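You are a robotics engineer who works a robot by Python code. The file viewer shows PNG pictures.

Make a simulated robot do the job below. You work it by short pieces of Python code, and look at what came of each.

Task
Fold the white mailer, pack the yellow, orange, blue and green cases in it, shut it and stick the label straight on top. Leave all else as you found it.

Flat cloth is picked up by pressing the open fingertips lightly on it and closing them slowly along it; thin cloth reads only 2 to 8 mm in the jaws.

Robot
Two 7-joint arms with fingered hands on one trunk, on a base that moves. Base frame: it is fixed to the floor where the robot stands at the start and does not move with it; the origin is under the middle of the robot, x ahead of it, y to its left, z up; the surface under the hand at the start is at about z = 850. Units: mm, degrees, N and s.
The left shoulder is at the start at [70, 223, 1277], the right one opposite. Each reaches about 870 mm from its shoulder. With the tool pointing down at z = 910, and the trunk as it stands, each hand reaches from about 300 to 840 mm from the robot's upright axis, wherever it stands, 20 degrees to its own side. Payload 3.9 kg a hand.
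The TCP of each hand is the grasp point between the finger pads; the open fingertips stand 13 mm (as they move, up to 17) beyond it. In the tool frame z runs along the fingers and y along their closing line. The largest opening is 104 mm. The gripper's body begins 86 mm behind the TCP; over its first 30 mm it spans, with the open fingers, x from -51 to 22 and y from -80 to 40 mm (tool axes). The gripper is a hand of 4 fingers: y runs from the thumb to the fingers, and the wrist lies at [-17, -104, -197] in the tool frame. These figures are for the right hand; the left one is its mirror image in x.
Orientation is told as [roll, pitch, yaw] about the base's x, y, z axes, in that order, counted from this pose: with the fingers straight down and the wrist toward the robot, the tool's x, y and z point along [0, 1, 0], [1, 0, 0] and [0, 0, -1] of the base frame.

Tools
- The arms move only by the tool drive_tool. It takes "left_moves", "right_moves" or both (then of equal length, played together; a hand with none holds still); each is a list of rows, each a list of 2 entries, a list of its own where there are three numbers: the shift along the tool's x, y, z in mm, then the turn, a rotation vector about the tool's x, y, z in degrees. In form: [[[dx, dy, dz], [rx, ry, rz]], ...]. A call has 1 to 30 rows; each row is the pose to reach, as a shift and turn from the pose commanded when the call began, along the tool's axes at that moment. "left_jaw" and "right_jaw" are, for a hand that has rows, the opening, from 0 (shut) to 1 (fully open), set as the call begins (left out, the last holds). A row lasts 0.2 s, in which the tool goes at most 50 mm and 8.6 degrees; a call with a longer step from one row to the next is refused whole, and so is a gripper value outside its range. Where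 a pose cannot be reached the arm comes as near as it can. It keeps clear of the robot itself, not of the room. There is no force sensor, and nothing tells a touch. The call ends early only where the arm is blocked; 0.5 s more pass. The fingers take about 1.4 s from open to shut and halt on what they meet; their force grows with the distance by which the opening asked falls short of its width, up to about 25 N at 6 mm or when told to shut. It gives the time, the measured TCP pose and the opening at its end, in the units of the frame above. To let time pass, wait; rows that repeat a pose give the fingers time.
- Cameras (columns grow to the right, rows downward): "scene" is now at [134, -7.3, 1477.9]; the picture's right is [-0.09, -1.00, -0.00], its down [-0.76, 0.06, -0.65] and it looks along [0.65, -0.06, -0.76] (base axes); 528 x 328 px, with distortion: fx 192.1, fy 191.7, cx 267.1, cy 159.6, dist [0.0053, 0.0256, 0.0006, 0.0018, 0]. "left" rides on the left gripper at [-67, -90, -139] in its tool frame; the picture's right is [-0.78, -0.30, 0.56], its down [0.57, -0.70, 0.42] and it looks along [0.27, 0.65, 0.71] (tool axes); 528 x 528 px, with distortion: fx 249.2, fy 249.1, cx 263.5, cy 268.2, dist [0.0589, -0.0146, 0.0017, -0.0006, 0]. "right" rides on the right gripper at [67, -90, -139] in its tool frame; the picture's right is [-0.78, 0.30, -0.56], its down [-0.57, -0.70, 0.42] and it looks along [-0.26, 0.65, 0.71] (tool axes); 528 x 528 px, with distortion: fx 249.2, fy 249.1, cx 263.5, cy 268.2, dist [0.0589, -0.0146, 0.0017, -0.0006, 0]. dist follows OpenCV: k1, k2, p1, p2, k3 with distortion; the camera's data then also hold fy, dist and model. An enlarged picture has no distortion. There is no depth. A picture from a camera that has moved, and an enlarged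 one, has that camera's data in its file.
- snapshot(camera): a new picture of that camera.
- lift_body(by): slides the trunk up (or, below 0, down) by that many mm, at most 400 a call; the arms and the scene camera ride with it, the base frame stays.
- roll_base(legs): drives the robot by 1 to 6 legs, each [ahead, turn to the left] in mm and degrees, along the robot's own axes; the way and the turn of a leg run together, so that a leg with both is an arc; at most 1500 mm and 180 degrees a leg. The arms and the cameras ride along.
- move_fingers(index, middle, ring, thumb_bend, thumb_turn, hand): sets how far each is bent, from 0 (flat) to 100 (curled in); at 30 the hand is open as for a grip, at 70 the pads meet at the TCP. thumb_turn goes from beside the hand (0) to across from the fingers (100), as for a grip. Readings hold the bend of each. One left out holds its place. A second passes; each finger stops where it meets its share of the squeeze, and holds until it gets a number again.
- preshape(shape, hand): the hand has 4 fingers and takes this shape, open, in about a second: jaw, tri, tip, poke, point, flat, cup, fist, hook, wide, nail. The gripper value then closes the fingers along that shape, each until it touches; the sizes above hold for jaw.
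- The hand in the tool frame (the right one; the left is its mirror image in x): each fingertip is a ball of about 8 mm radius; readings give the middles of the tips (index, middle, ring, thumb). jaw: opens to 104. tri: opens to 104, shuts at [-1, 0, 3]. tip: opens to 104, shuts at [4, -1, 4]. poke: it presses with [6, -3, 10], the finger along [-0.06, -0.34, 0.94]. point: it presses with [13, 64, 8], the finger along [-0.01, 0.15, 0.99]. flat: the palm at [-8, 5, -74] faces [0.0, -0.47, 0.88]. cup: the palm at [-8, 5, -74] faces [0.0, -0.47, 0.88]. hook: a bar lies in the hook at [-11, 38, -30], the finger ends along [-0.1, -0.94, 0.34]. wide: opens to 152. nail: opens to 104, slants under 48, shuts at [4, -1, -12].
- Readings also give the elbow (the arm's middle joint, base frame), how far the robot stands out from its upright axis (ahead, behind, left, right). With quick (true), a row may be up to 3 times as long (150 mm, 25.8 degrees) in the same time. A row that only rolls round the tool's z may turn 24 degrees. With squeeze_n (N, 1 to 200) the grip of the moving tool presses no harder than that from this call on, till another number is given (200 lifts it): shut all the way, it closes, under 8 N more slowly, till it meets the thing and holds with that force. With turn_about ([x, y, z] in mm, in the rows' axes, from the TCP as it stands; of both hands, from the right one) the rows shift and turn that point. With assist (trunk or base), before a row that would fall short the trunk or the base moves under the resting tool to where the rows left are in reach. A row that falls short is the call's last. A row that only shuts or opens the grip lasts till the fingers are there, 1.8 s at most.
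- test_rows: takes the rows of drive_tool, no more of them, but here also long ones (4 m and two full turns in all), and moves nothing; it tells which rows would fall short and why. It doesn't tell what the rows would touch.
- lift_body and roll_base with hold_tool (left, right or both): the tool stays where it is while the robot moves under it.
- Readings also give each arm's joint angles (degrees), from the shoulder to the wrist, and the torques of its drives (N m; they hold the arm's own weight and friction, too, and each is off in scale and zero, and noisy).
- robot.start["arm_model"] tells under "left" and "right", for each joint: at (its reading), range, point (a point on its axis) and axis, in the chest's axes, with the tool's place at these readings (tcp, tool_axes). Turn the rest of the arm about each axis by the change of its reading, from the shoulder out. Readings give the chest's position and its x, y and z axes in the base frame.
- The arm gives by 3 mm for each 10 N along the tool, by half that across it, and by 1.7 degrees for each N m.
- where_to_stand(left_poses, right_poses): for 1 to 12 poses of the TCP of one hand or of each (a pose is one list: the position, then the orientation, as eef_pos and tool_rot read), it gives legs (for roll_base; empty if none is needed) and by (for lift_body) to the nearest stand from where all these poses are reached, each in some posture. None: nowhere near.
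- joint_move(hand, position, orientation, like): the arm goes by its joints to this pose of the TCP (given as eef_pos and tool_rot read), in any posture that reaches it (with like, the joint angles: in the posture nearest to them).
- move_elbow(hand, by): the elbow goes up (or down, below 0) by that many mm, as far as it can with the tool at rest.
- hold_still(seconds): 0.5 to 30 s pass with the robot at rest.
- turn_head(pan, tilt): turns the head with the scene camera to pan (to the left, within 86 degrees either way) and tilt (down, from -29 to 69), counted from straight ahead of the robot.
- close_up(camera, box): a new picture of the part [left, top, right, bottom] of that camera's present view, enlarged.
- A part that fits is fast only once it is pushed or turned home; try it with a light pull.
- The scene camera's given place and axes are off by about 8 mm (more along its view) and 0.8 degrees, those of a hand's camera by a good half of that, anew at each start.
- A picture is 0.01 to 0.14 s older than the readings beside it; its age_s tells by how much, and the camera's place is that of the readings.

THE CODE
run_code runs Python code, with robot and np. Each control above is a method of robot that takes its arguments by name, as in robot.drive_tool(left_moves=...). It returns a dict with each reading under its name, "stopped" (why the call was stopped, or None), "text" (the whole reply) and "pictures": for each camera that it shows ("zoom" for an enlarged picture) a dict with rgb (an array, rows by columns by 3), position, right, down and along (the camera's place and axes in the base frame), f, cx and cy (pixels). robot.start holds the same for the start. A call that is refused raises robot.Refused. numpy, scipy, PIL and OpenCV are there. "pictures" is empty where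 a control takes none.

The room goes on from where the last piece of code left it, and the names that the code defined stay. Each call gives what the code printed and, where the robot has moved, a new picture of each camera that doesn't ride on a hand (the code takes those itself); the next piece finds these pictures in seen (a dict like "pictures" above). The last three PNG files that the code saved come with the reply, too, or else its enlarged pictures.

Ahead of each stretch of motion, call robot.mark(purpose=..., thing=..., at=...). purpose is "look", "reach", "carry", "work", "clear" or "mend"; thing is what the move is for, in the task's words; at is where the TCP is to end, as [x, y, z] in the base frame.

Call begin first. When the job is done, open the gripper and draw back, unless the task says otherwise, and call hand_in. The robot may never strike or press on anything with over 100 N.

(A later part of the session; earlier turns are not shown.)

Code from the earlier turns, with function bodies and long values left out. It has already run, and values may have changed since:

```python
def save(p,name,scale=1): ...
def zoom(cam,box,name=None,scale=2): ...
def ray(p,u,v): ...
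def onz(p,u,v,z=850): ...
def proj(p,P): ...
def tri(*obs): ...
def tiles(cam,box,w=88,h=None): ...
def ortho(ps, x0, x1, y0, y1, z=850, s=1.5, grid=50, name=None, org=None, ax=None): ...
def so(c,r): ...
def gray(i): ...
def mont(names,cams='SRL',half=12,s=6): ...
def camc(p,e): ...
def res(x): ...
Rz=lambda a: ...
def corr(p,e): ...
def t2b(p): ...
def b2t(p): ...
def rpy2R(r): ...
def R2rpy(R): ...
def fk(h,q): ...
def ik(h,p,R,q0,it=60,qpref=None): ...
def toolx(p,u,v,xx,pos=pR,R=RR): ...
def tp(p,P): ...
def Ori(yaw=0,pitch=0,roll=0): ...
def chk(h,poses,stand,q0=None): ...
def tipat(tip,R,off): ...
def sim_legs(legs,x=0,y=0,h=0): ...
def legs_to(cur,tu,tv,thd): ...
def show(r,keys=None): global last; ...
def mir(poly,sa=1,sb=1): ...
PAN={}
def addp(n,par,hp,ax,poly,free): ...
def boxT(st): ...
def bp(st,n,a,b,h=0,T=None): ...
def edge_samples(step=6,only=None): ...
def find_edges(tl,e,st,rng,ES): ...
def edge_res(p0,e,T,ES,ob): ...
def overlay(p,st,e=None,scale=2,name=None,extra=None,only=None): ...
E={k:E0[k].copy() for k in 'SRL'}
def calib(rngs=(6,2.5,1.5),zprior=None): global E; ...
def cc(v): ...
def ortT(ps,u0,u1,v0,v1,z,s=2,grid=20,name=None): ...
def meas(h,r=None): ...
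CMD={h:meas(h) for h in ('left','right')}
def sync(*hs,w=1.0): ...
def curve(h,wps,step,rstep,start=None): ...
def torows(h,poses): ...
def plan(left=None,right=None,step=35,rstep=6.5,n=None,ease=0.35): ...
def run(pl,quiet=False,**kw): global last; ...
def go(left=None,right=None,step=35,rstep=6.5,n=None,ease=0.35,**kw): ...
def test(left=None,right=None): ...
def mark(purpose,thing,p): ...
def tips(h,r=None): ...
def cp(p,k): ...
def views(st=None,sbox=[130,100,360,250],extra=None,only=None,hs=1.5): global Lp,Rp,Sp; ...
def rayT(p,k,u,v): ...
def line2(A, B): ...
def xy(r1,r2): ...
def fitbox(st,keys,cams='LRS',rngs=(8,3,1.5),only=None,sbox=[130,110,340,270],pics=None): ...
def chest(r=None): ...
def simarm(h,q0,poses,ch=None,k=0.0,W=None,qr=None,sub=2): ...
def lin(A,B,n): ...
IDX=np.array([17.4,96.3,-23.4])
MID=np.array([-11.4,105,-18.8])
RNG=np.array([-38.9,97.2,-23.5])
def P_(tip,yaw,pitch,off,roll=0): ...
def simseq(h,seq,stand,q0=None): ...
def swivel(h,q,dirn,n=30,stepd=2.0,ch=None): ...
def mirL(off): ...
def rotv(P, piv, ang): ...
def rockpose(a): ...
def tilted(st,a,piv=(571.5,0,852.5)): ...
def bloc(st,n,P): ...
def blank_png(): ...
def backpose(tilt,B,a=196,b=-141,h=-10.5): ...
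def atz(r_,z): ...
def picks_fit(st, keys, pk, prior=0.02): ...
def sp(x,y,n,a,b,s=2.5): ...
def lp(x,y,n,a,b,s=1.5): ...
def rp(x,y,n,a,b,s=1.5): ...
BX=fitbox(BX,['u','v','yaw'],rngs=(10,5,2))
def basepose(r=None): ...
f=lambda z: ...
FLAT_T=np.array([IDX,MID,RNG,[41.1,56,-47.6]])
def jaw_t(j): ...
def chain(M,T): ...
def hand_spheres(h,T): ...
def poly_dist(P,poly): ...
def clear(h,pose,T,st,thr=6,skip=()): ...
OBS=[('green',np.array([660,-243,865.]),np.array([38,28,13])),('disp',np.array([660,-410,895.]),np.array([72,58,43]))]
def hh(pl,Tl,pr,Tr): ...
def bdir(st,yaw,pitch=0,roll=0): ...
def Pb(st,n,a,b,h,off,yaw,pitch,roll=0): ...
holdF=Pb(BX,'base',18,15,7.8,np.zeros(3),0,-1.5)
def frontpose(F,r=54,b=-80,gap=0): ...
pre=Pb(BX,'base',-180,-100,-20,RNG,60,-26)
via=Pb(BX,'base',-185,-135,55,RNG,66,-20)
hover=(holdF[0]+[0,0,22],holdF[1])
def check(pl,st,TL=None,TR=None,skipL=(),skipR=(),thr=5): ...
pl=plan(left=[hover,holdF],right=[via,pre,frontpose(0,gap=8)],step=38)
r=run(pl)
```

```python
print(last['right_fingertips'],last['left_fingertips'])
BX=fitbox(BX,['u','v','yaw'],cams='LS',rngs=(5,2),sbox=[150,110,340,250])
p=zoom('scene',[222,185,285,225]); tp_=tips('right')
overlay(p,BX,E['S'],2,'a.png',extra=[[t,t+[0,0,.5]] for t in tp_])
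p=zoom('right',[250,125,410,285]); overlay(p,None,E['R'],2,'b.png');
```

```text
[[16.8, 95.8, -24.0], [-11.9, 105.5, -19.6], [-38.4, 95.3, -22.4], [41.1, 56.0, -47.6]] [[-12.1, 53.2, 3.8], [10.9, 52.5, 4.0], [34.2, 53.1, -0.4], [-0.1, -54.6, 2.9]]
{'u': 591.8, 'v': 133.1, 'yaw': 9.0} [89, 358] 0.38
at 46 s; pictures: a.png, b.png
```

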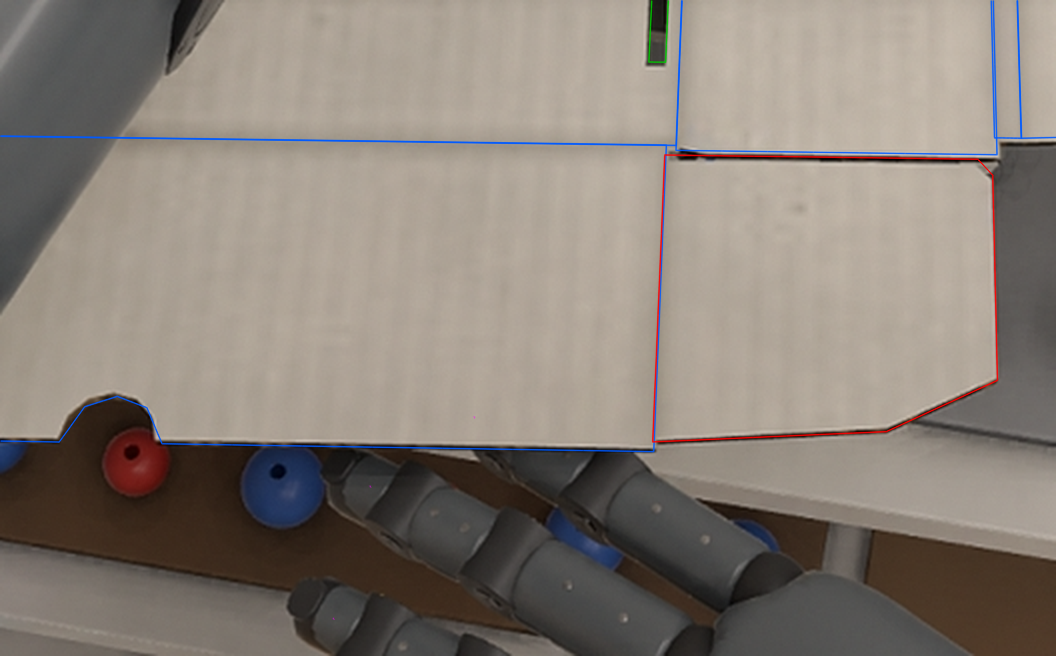

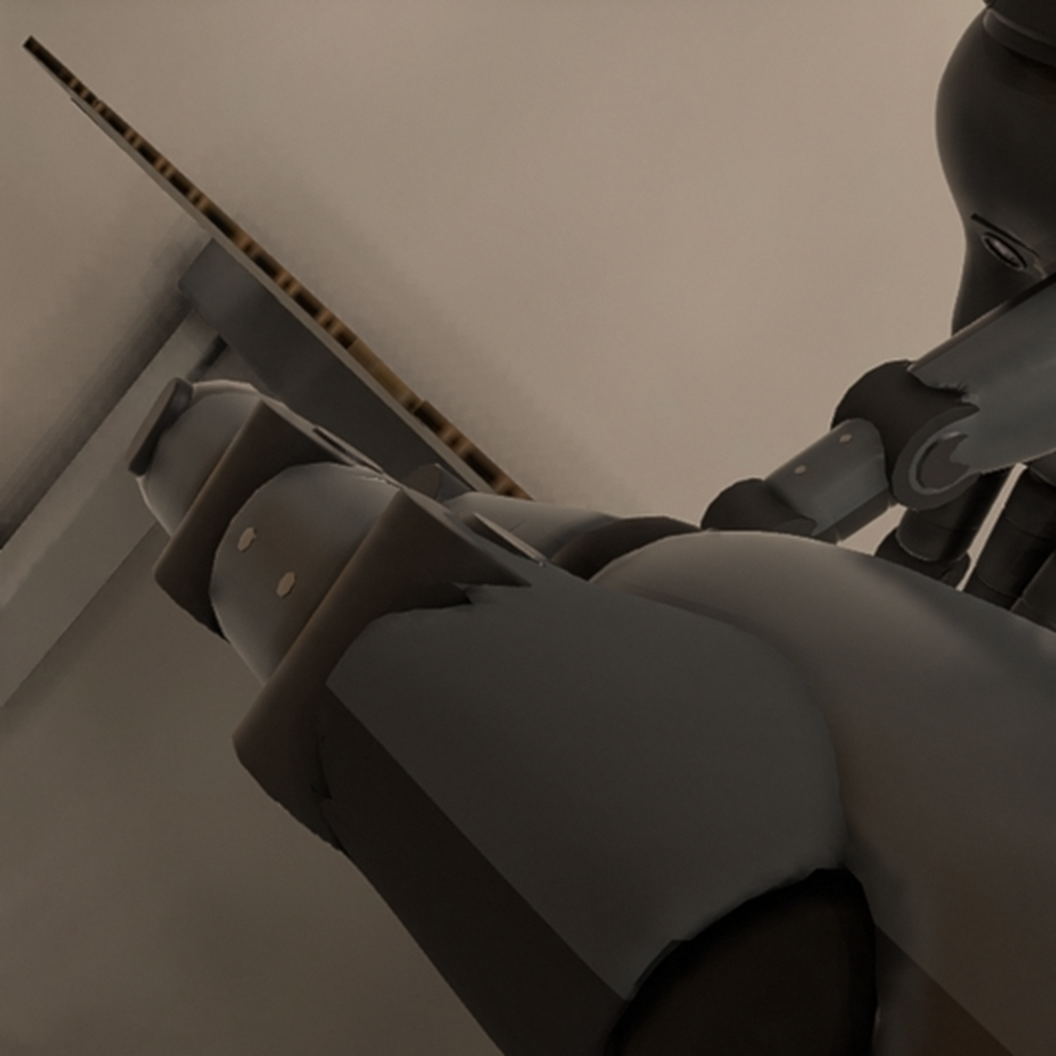

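```python
tq=np.array(last['right_joint torques']); tl=np.array(last['left_joint torques'])
mark('work','white mailer',frontpose(65)[0])
r=run({'right':[frontpose(F,r=50) for F in (0,7,15,24,33,42,51,59,65)]})
print(np.array(r['right_joint torques'])-tq,np.array(r['left_joint torques'])-tl,r['right_fingertips'],meas('left')[0]-CMD['left'][0])
views(dict(BX,F=65),sbox=[150,110,340,250])
```

```text
t=48.4 stopped=None
 left: p=[608.3 149.3 865.9] rpy=[-0.4 -1.2  8.1] w=91.9 jaw bend=[35.0, 35.0, 35.0, 34.0, 98.0] q=[  1  14 -25  99  -4 -59  29] el=[ 152.  186. 1052.]
 right: p=[425.8 -35.  847.6] rpy=[  0.3 -13.5  70. ] w=0.0 flat bend=[0.0, 0.0, 2.0, 70.0, 0.0] q=[-26  13 -39 118  24 -47 -38] el=[ 110. -373. 1071.]
 base=[ 102.2 -111.7] hd=10.2 chest z=1335.9
 dev right [-1.8 -0.5 -1.5] [-0.5  0.5 -0.1]
[ 3.21 -2.7   0.31  2.88 -0.44  1.4   0.  ] [-2.65 -0.25 -0.58 -1.54  0.11 -0.35 -0.05] [[16.8, 95.8, -24.0], [-11.9, 105.5, -19.6], [-38.0, 95.1, -20.4], [41.1, 56.0, -47.6]] [ 2.34292556 -1.10252747  3.40715443]
at 48 s; pictures: scene, a.png, b.png
```

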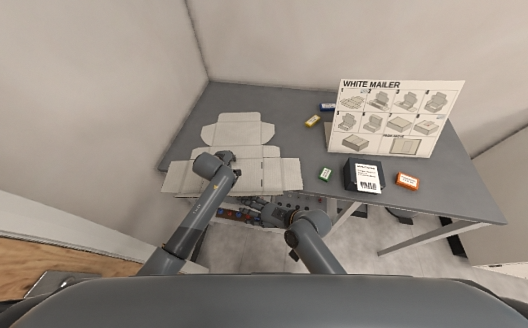

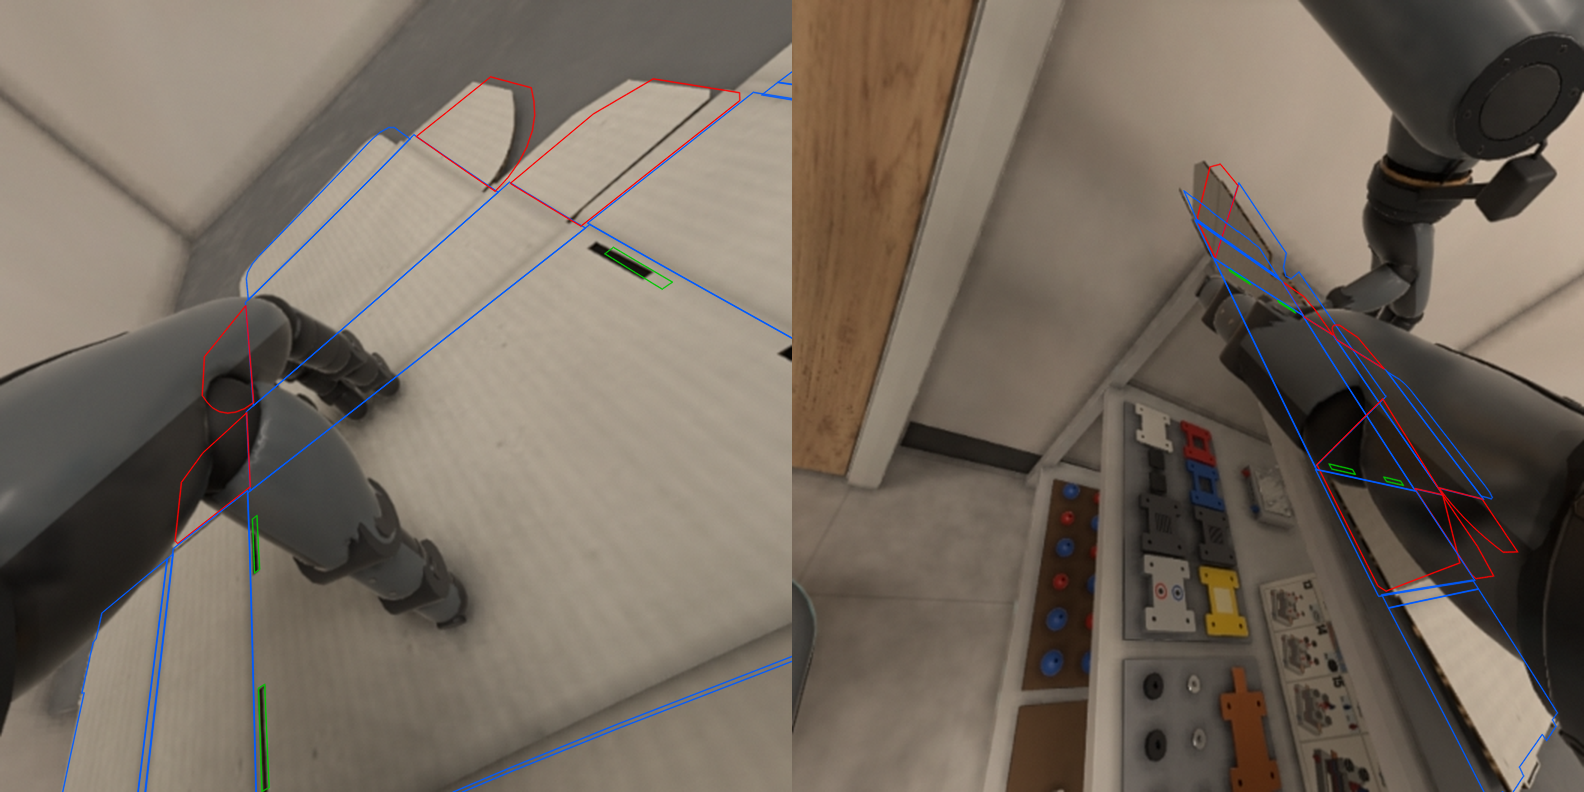

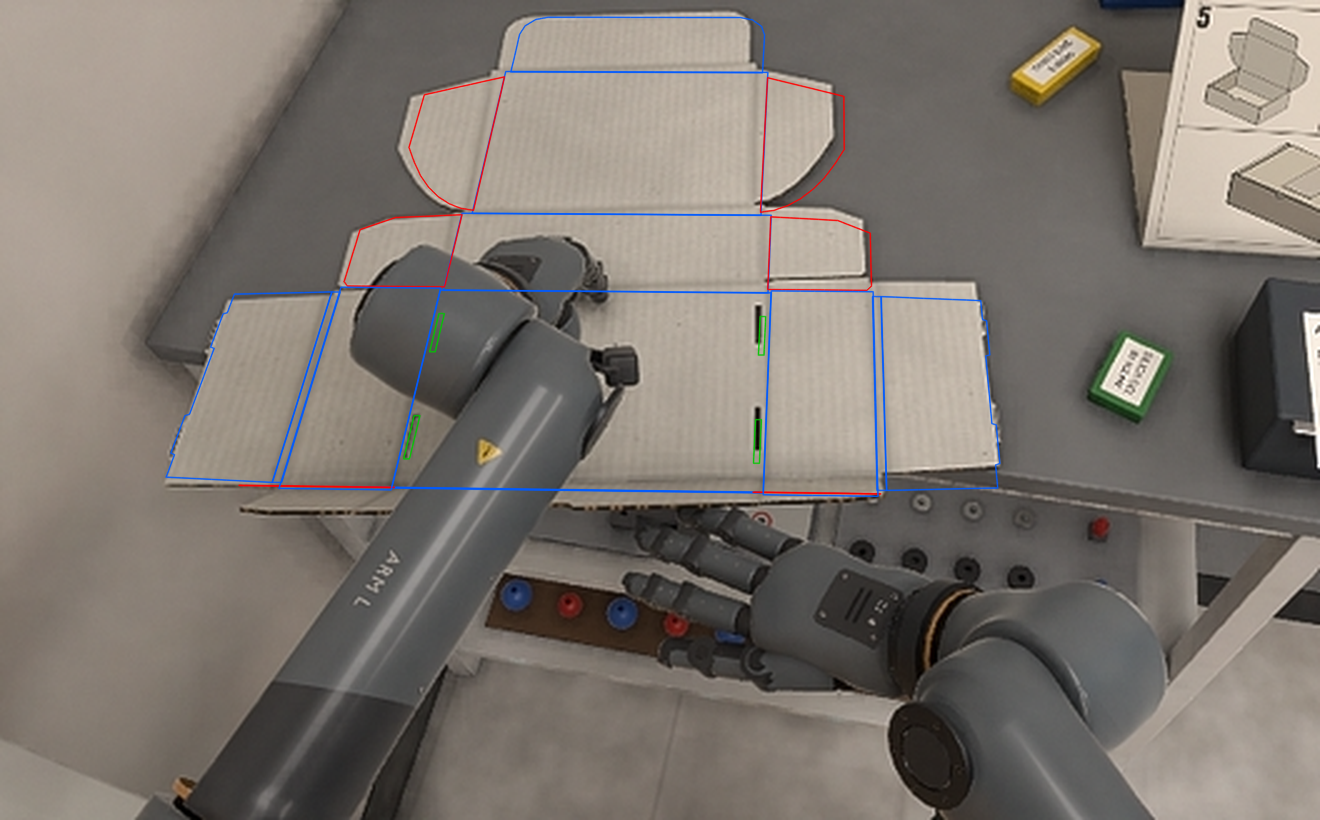

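```python
B3=picks_fit(dict(BX,F=52),['u','v','yaw','F'],[sp(976,283,'iR',74.7,-277.1),sp(999,466,'iR',-74.7,-277.1),sp(167,485,'iL',-74.7,277.1),sp(832,86,'dR',282.2,-177.9),sp(241,511,'eFL',-136.6,197.4),rp(1203,162,'eFL',-148.8,172.5)])
B3=fitbox(B3,['u','v','yaw','z','pitch','roll','F'],cams='LS',rngs=(5,2),sbox=[150,110,340,250])
print(bloc(B3,'F',tips('right')).round(1),bloc(B3,'base',tips('left')).round(1))
BX.update(u=B3['u'],v=B3['v'],yaw=B3['yaw'])
def frontpose(F,r=50,b=-80,gap=0,pit=-16):
    return Pb(dict(BX,F=F),'F',-80.5-r,b,-10.2-gap,RNG,58,pit)
for F,b in ((70,-50),(90,-15),(110,-15),(125,-15)): print(F,clear('right',frontpose(F,b=b),FLAT_T,dict(BX,F=F)),clear('left',holdF,jaw_t(.87),dict(BX,F=F),skip=('base',)),hh(holdF,jaw_t(.87),frontpose(F,b=b),FLAT_T))
blank_png()
```

```text
{'u': 596.3, 'v': 133.8, 'yaw': 11.1, 'F': 51.2} [1.1 0.6 0.3 1.3 1.4 1.6]
{'u': 595.7, 'v': 134.3, 'yaw': 11.0, 'z': 855.9, 'pitch': 0.2, 'roll': -0.4, 'F': 50.5} [130, 256] 0.3
[[-163.4  -49.9  -43.4]
 [-143.   -55.6  -21.9]
 [-130.8  -77.5  -10. ]
 [-201.   -75.2  -68.1]] [[ 66.9  -2.5   7.6]
 [ 67.4  20.2   7.4]
 [ 69.   43.2  11.7]
 [-37.1  14.5   5.7]]
70 {'F': 'rng3:0'} {'table': 'mid3:-2'} cam-rng2:76
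90 {'F': 'rng3:0'} {'table': 'mid3:-2'} th2-rng3:46
110 {'F': 'rng3:0'} {'table': 'mid3:-2'} th2-rng3:31
125 {'F': 'rng3:0'} {'F': 'th1:-2', 'table': 'mid3:-2'} th2-rng3:21
at 48 s; pictures: z.png
```

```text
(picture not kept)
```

```python
hold2=(holdF[0]+[1.5,0,-2.5],holdF[1])
pr=[frontpose(F,b=b,r=52) for F,b in ((52,-75),(53,-62),(56,-47),(61,-32),(68,-21),(77,-15),(86,-15),(95,-15),(104,-15),(112,-15),(117,-15))]
mark('work','white mailer',pr[-1][0])
r=run({'left':[hold2]*len(pr),'right':pr})
print(np.array(r['right_joint torques'])-tq,np.array(r['left_joint torques'])-tl,r['right_fingertips'])
views(dict(BX,F=112),sbox=[150,110,340,250])
```

```text
t=51.2 stopped=None
 left: p=[608.4 150.7 864.7] rpy=[-0.1 -1.8  8.2] w=92.1 jaw bend=[35.0, 35.0, 35.0, 33.0, 98.0] q=[  1  14 -25  98  -5 -58  29] el=[ 152.  186. 1052.]
 right: p=[463.9  40.3 856.9] rpy=[ -0.3 -16.1  69.5] w=0.0 flat bend=[0.0, 0.0, 0.0, 70.0, 0.0] q=[-10  13 -48 108  17 -40 -19] el=[ 188. -363. 1050.]
 base=[ 102.2 -111.7] hd=10.2 chest z=1335.9
 dev left [0.9 0.3 4.7] [-0.1 -0.3  0.1]
 dev right [-2.2  0.6  1.2] [-0.  -0.3  0.5]
[ 4.42 -1.25  3.21  0.16 -1.    0.78  0.18] [-1.62 -0.17 -0.87 -1.32  0.55 -0.36  0.01] [[16.8, 95.8, -24.0], [-11.9, 105.5, -19.6], [-39.4, 99.8, -27.6], [41.1, 56.0, -47.6]]
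at 51 s; pictures: scene, a.png, b.png
```

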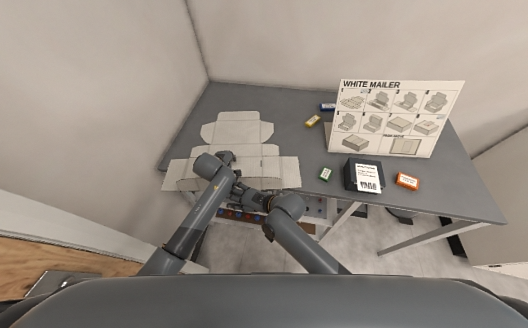

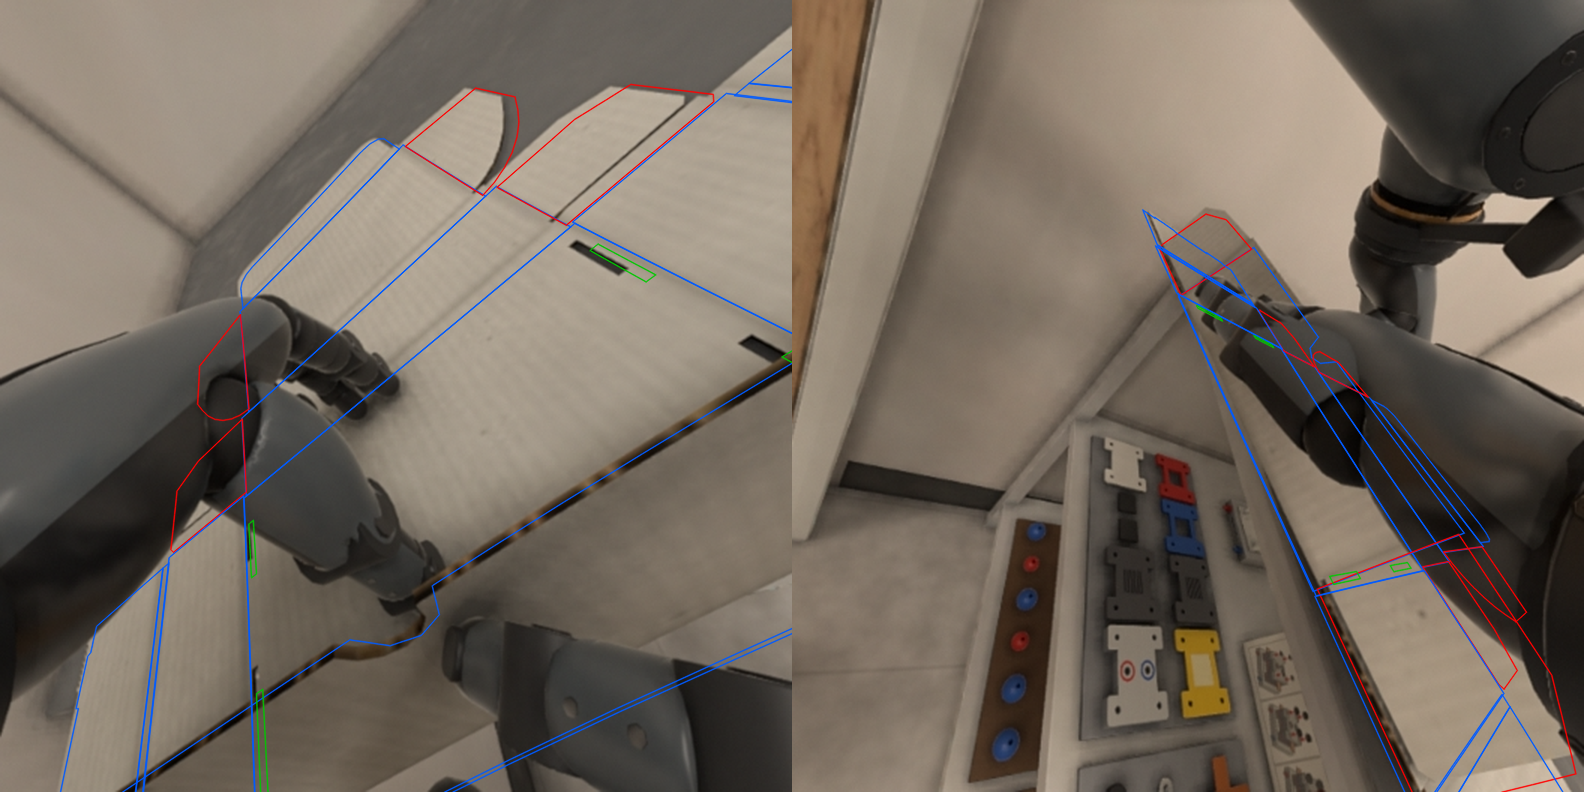

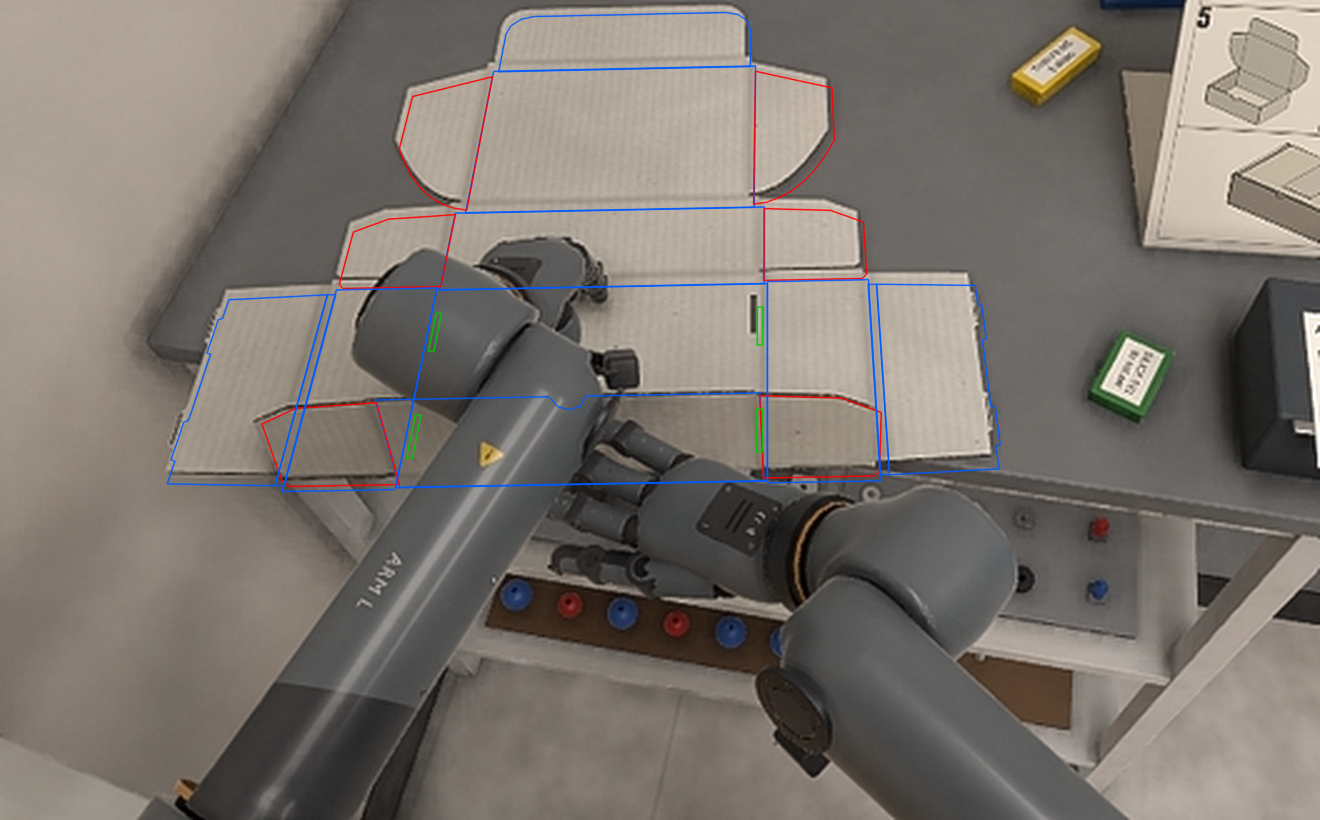

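```python
B3=picks_fit(dict(BX,F=108),['u','v','yaw','F'],[sp(968,273,'iR',74.7,-277.1),sp(992,455,'iR',-74.7,-277.1),sp(226,290,'iL',74.7,277.1),sp(827,80,'dR',282.2,-177.9),sp(254,421,'eFL',-136.6,197.4),sp(877,409,'eFR',-136.6,-197.4),rp(1207,208,'eFL',-136.6,197.4)])
BX.update(u=B3['u'],v=B3['v'],yaw=B3['yaw']); print(bloc(B3,'F',tips('right')).round(1),bloc(B3,'base',tips('left')).round(1))
mark('clear','white mailer',frontpose(55,b=-25)[0])
r=run({'right':[frontpose(F,b=b,r=52) for F,b in ((96,-17),(82,-20),(68,-22),(55,-25))]})
views(dict(BX,F=75),sbox=[150,110,340,250])
```

```text
{'u': 604.4, 'v': 139.5, 'yaw': 11.1, 'F': 102.2} [0.9 0.1 0.6 0.9 0.4 0.8 1.1]
[[-121.9   11.1  -55.2]
 [-126.8    5.1  -26. ]
 [-136.9  -15.6   -8.7]
 [-123.8  -13.9 -100.3]] [[ 57.9  -4.5   7.9]
 [ 58.4  18.2   7.6]
 [ 60.   41.2  12. ]
 [-46.9  12.7   5.5]]
t=52.5 stopped=None
 left: p=[608.7 150.7 864.6] rpy=[-0.1 -1.7  8.1] w=90.8 jaw bend=[35.0, 35.0, 35.0, 35.0, 98.0] q=[  1  14 -25  98  -5 -58  29] el=[ 152.  186. 1052.]
 right: p=[424.2  25.5 842.4] rpy=[ -0.1 -15.8  69. ] w=0.0 flat bend=[0.0, 0.0, 1.0, 70.0, 0.0] q=[-16  15 -50 111  13 -37 -20] el=[ 151. -377. 1058.]
 base=[ 102.3 -111.6] hd=10.2 chest z=1335.9
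 dev right [-0.3  1.2  0.3] [-0.2 -0.  -0.1]
at 53 s; pictures: scene, a.png, b.png
```

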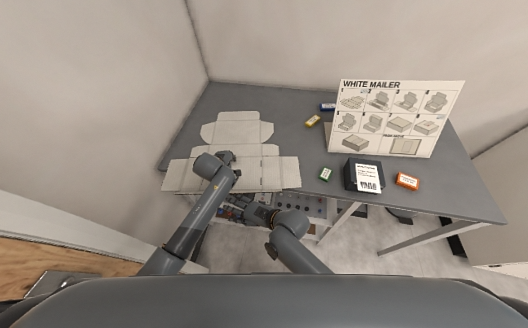

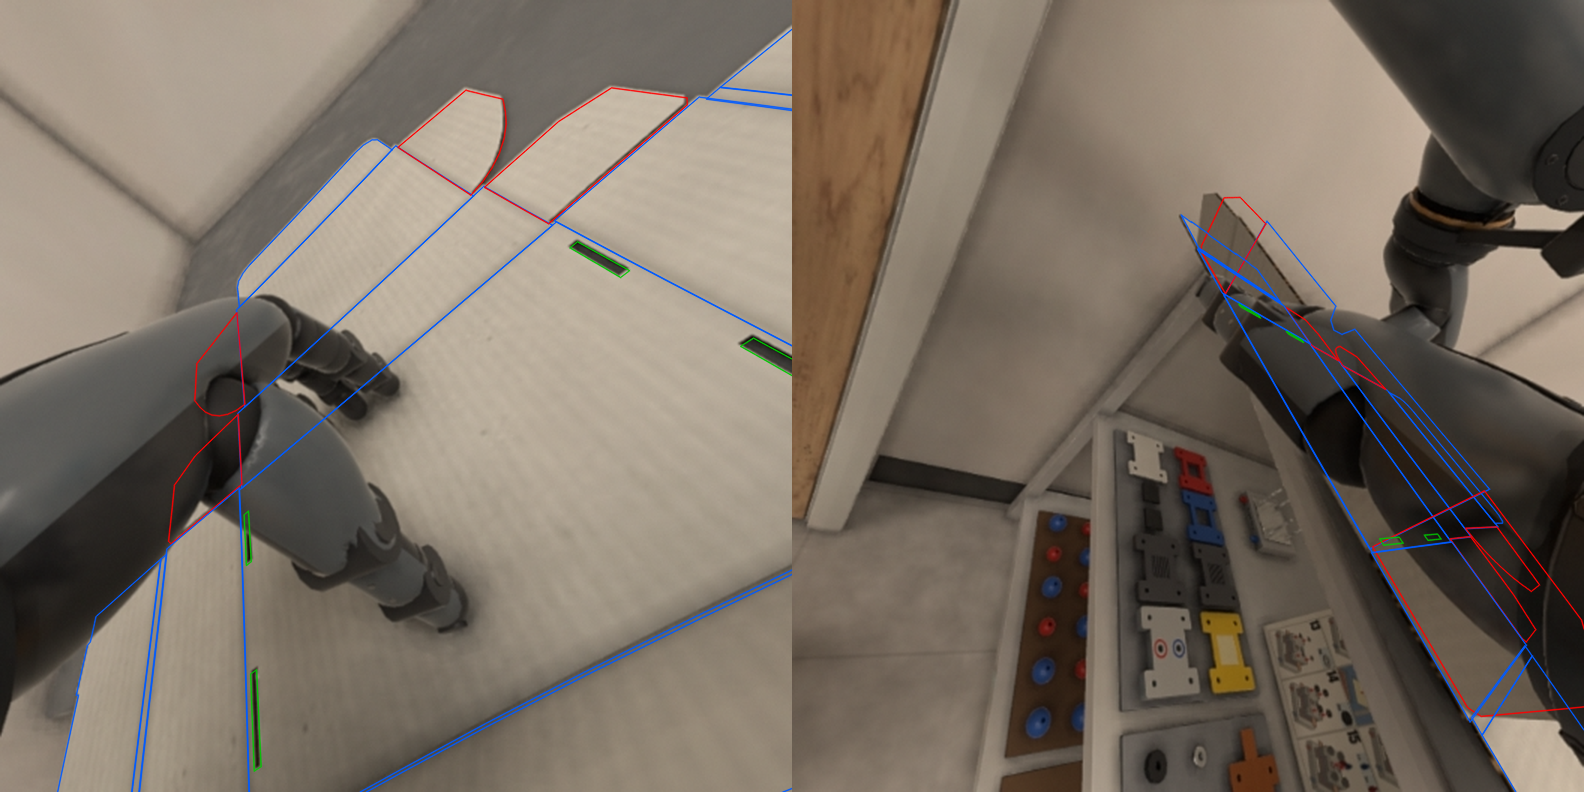

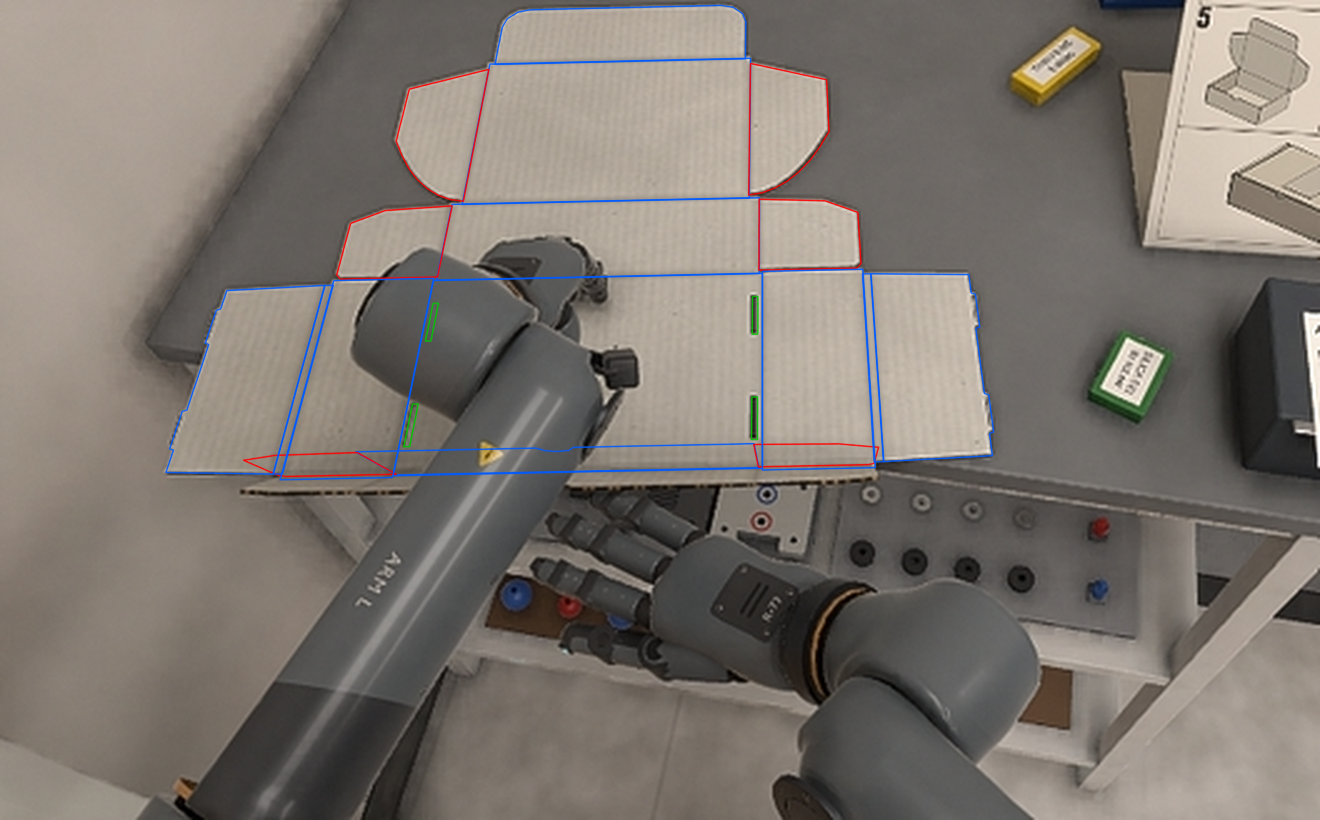

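```python
B3=picks_fit(dict(BX,F=55),['F'],[sp(240,491,'eFL',-136.6,197.4),rp(1203,196,'eFL',-136.6,197.4)])
print(bloc(B3,'F',tips('right')).round(1)); t55=np.array(last['right_joint torques']); print(t55,last['right_fingertips'])
r=run({'right':[frontpose(F,b=b,r=52) for F,b in ((40,-25),(25,-25))]}); print(np.array(r['right_joint torques'])-t55,r['right_fingertips'])
views(dict(BX,F=45),sbox=[150,110,340,250])
```

```text
{'F': 54.4} [1.1 2.2]
[[-160.2    4.2  -48.1]
 [-141.8   -2.   -25. ]
 [-132.2  -24.6  -11.2]
 [-195.1  -20.4  -76.9]]
[ 3.52 -3.78  0.79  8.37 -0.69  0.95  0.3 ] [[16.8, 95.8, -24.0], [-11.9, 105.5, -19.6], [-38.5, 95.6, -22.6], [41.1, 56.0, -47.6]]
t=53.5 stopped=None
 left: p=[608.5 150.8 864.8] rpy=[-0.1 -1.8  8.1] w=91.1 jaw bend=[35.0, 35.0, 35.0, 35.0, 98.0] q=[  1  14 -25  98  -5 -58  29] el=[ 152.  186. 1052.]
 right: p=[410.1  23.2 818.9] rpy=[ -0.1 -15.8  69. ] w=0.0 flat bend=[0.0, 0.0, 0.0, 70.0, 0.0] q=[-18  15 -51 107  13 -33 -20] el=[ 145. -380. 1059.]
 base=[ 102.2 -111.7] hd=10.2 chest z=1335.9
 dev right [-0.9  1.5  0.9] [-0.2 -0.  -0.1]
[-1.3   1.04 -0.16 -0.1   0.16 -0.13 -0.04] [[16.8, 95.8, -24.0], [-11.9, 105.5, -19.6], [-39.2, 96.6, -24.5], [41.1, 56.0, -47.6]]
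at 54 s; pictures: scene, a.png, b.png
```

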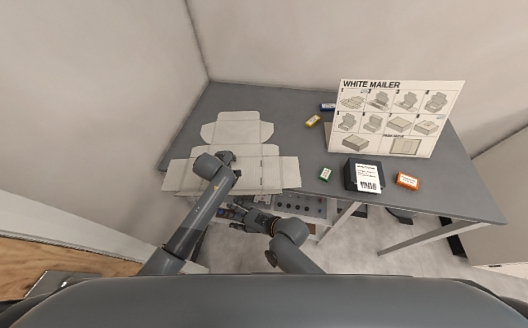

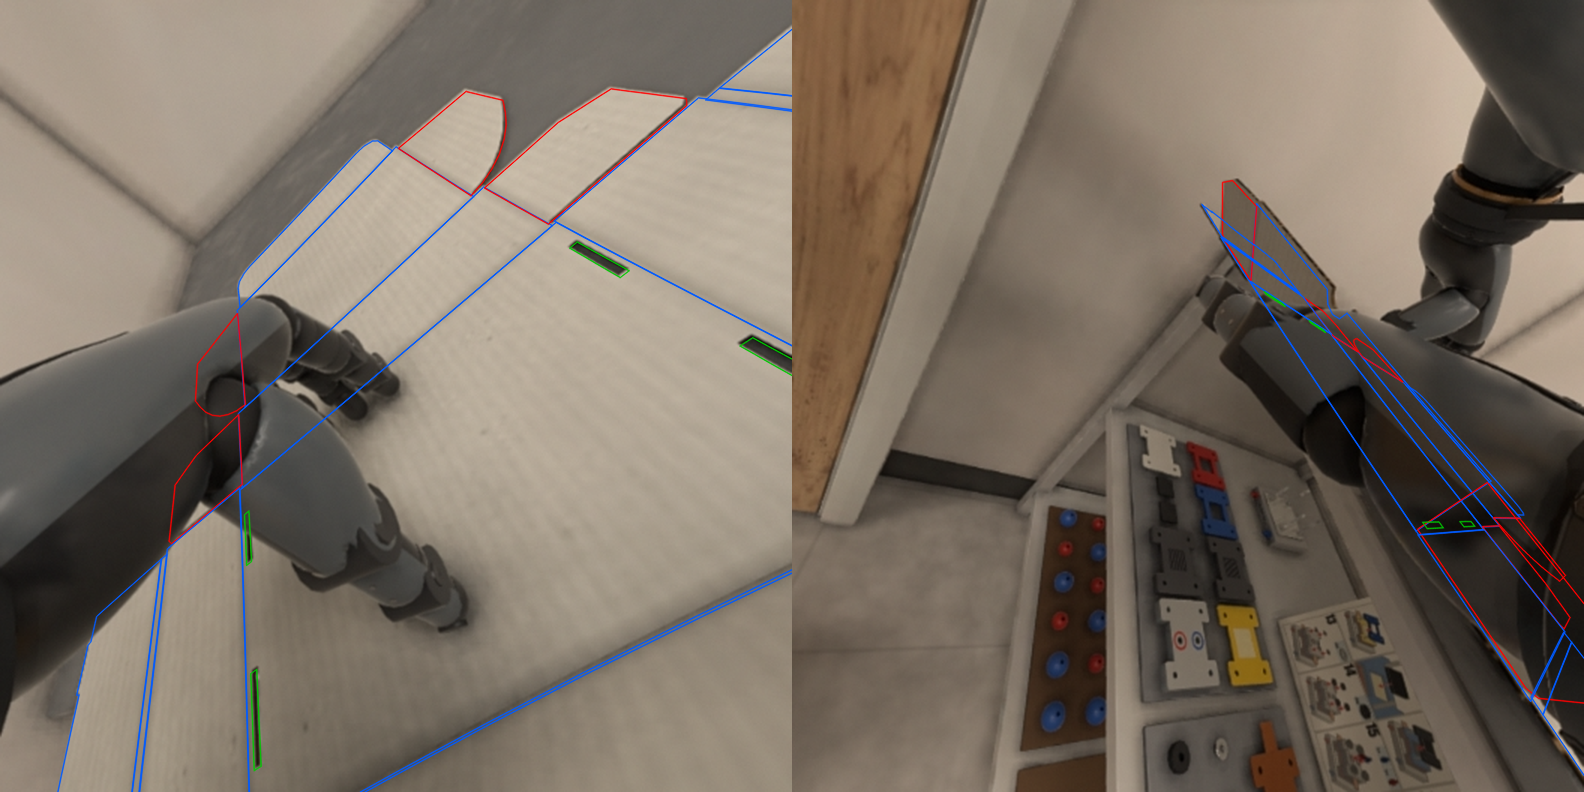

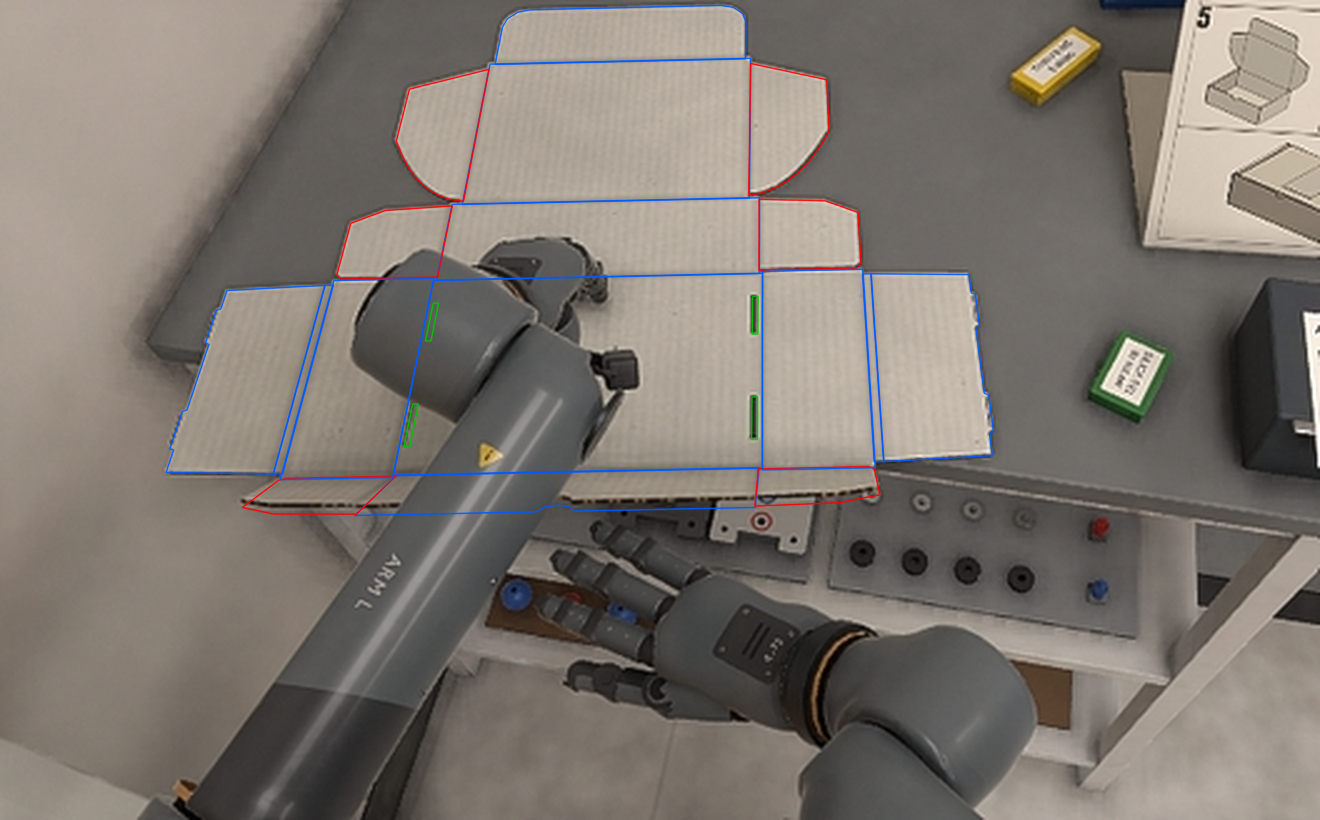

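```python
B3=picks_fit(dict(BX,F=49),['F'],[sp(242,502,'eFL',-136.6,197.4),sp(878,486,'eFR',-136.6,-197.4)])
hold3=Pb(BX,'base',42,10,6.5,np.zeros(3),-2,-1)
pl=plan(left=[(CMD['left'][0]+[2,0,13],CMD['left'][1]),(hold3[0]+[-4,0,14],hold3[1]),hold3],right=[frontpose(44,b=-12,r=54)],n=8)
check(pl,dict(BX,F=49),TL=jaw_t(.45),skipL=('base',))
mark('reach','white mailer',hold3[0])
r=run({h:p[:2] for h,p in pl.items()},quiet=True); r=run({h:p[2:] for h,p in pl.items()},left_jaw=0.42)
print(bloc(BX,'base',tips('left')).round(1))
Fs=(55,68,81,94,107,120,132,143,151)
pr=[frontpose(F,b=-10,r=54,pit=-16+max(0,F-110)*0.2) for F in Fs]
check({'right':pr},[dict(BX,F=F) for F in Fs],skipL=('base',))
```

```text
{'F': 49.2} [1.  1.3]
0 L {'table': 'th3:3'} R {} th2-rng3:89
6 L {'B': 'mid3:4', 'table': 'mid3:4'} R {} th2-rng3:115
7 L {'B': 'mid3:-2', 'table': 'mid3:-4'} R {'F': 'rng3:5'} cam-rng2:110
left q [  7.  13. -24.  90.  -3. -57.  30.] el [ 189.  186. 1057.] max v 187 err 0
right q [-16.  15. -53. 109.  10. -35. -17.] el [ 153. -377. 1057.] max v -377 err 0
 dev left [-1.  -1.9 -1.9] [-0.2  0.1  0.1]
 dev right [1.5 1.4 0.5] [-0.2  0.1 -0.3]
t=56.1 stopped=None
 left: p=[643.8 155.8 865.9] rpy=[-0.3 -0.8  8.8] w=44.9 jaw bend=[54.0, 53.0, 53.0, 53.0, 100.0] q=[  8  13 -24  91  -2 -58  29] el=[ 190.  185. 1058.]
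 right: p=[414.2  37.6 836. ] rpy=[  0.  -15.9  68.9] w=0.0 flat bend=[0.0, 0.0, 0.0, 70.0, 0.0] q=[-18  13 -51 109  10 -36 -19] el=[ 143. -370. 1059.]
 base=[ 102.2 -111.7] hd=10.2 chest z=1336.1
 dev left [-0.4 -1.8  4.7] [-0.3  0.2 -0.3]
 dev right [0.1 1.9 0.4] [-0.1  0.  -0.2]
[[69.9 -1.8  7.7]
 [71.3 18.8  7. ]
 [72.2 38.5 12. ]
 [ 9.1 10.6  7.4]]
0 L {'B': 'mid3:-1', 'table': 'th3:-4'} R {'F': 'rng3:1'} cam-rng2:101
1 L {'B': 'mid3:-1', 'table': 'th3:-4'} R {'F': 'rng3:1'} cam-rng2:89
2 L {'B': 'mid3:-1', 'table': 'th3:-4'} R {'F': 'rng3:1'} cam-rng2:78
3 L {'B': 'mid3:-1', 'table': 'th3:-4'} R {'F': 'rng3:1'} cam-rng1:69
4 L {'B': 'mid3:-1', 'table': 'th3:-4'} R {'F': 'rng3:1'} cam-rng1:63
5 L {'B': 'mid3:-1', 'table': 'th3:-4'} R {'F': 'rng3:1'} th2-rng3:52
6 L {'B': 'mid3:-1', 'table': 'th3:-4'} R {'F': 'rng3:0'} th2-rng3:42
7 L {'B': 'mid3:-1', 'table': 'th3:-4'} R {'F': 'rng3:0'} th2-rng3:34
8 L {'B': 'mid3:-1', 'table': 'th3:-4'} R {'F': 'rng3:0'} th2-rng3:29
right q [  1.  10. -48. 101.  16. -50. -13.] el [ 239. -341. 1048.] max v -341 err 0
at 56 s; pictures: scene
```

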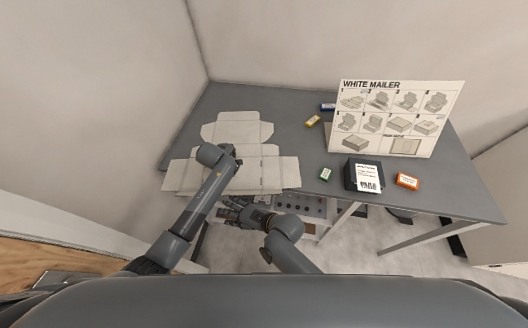

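```python
mark('work','white mailer',pr[-1][0])
r=run({'right':pr}); print(r['right_fingertips'],r['right_joint torques'])
views(dict(BX,F=143),sbox=[150,110,340,250])
```

```text
t=58.5 stopped=None
 left: p=[645.9 156.7 865.6] rpy=[-0.3 -1.   8.8] w=44.3 jaw bend=[53.0, 53.0, 53.0, 52.0, 100.0] q=[  8  13 -24  90  -2 -58  29] el=[ 193.  187. 1057.]
 right: p=[497.5  50.5 854.8] rpy=[-0.2 -8.2 69.4] w=0.0 flat bend=[0.0, 0.0, 0.0, 70.0, 0.0] q=[  3  13 -51 102  16 -48  -9] el=[ 250. -352. 1051.]
 base=[ 102.3 -111.6] hd=10.2 chest z=1336.0
 dev right [-1.6  1.4  2.6] [ 0.3 -0.3  0.3]
[[16.8, 95.8, -24.0], [-11.9, 105.5, -19.6], [-39.3, 100.2, -27.1], [41.1, 56.0, -47.6]] [7.96, -3.98, 4.19, 7.65, -0.93, 0.88, 0.41]
at 59 s; pictures: scene, a.png, b.png
```

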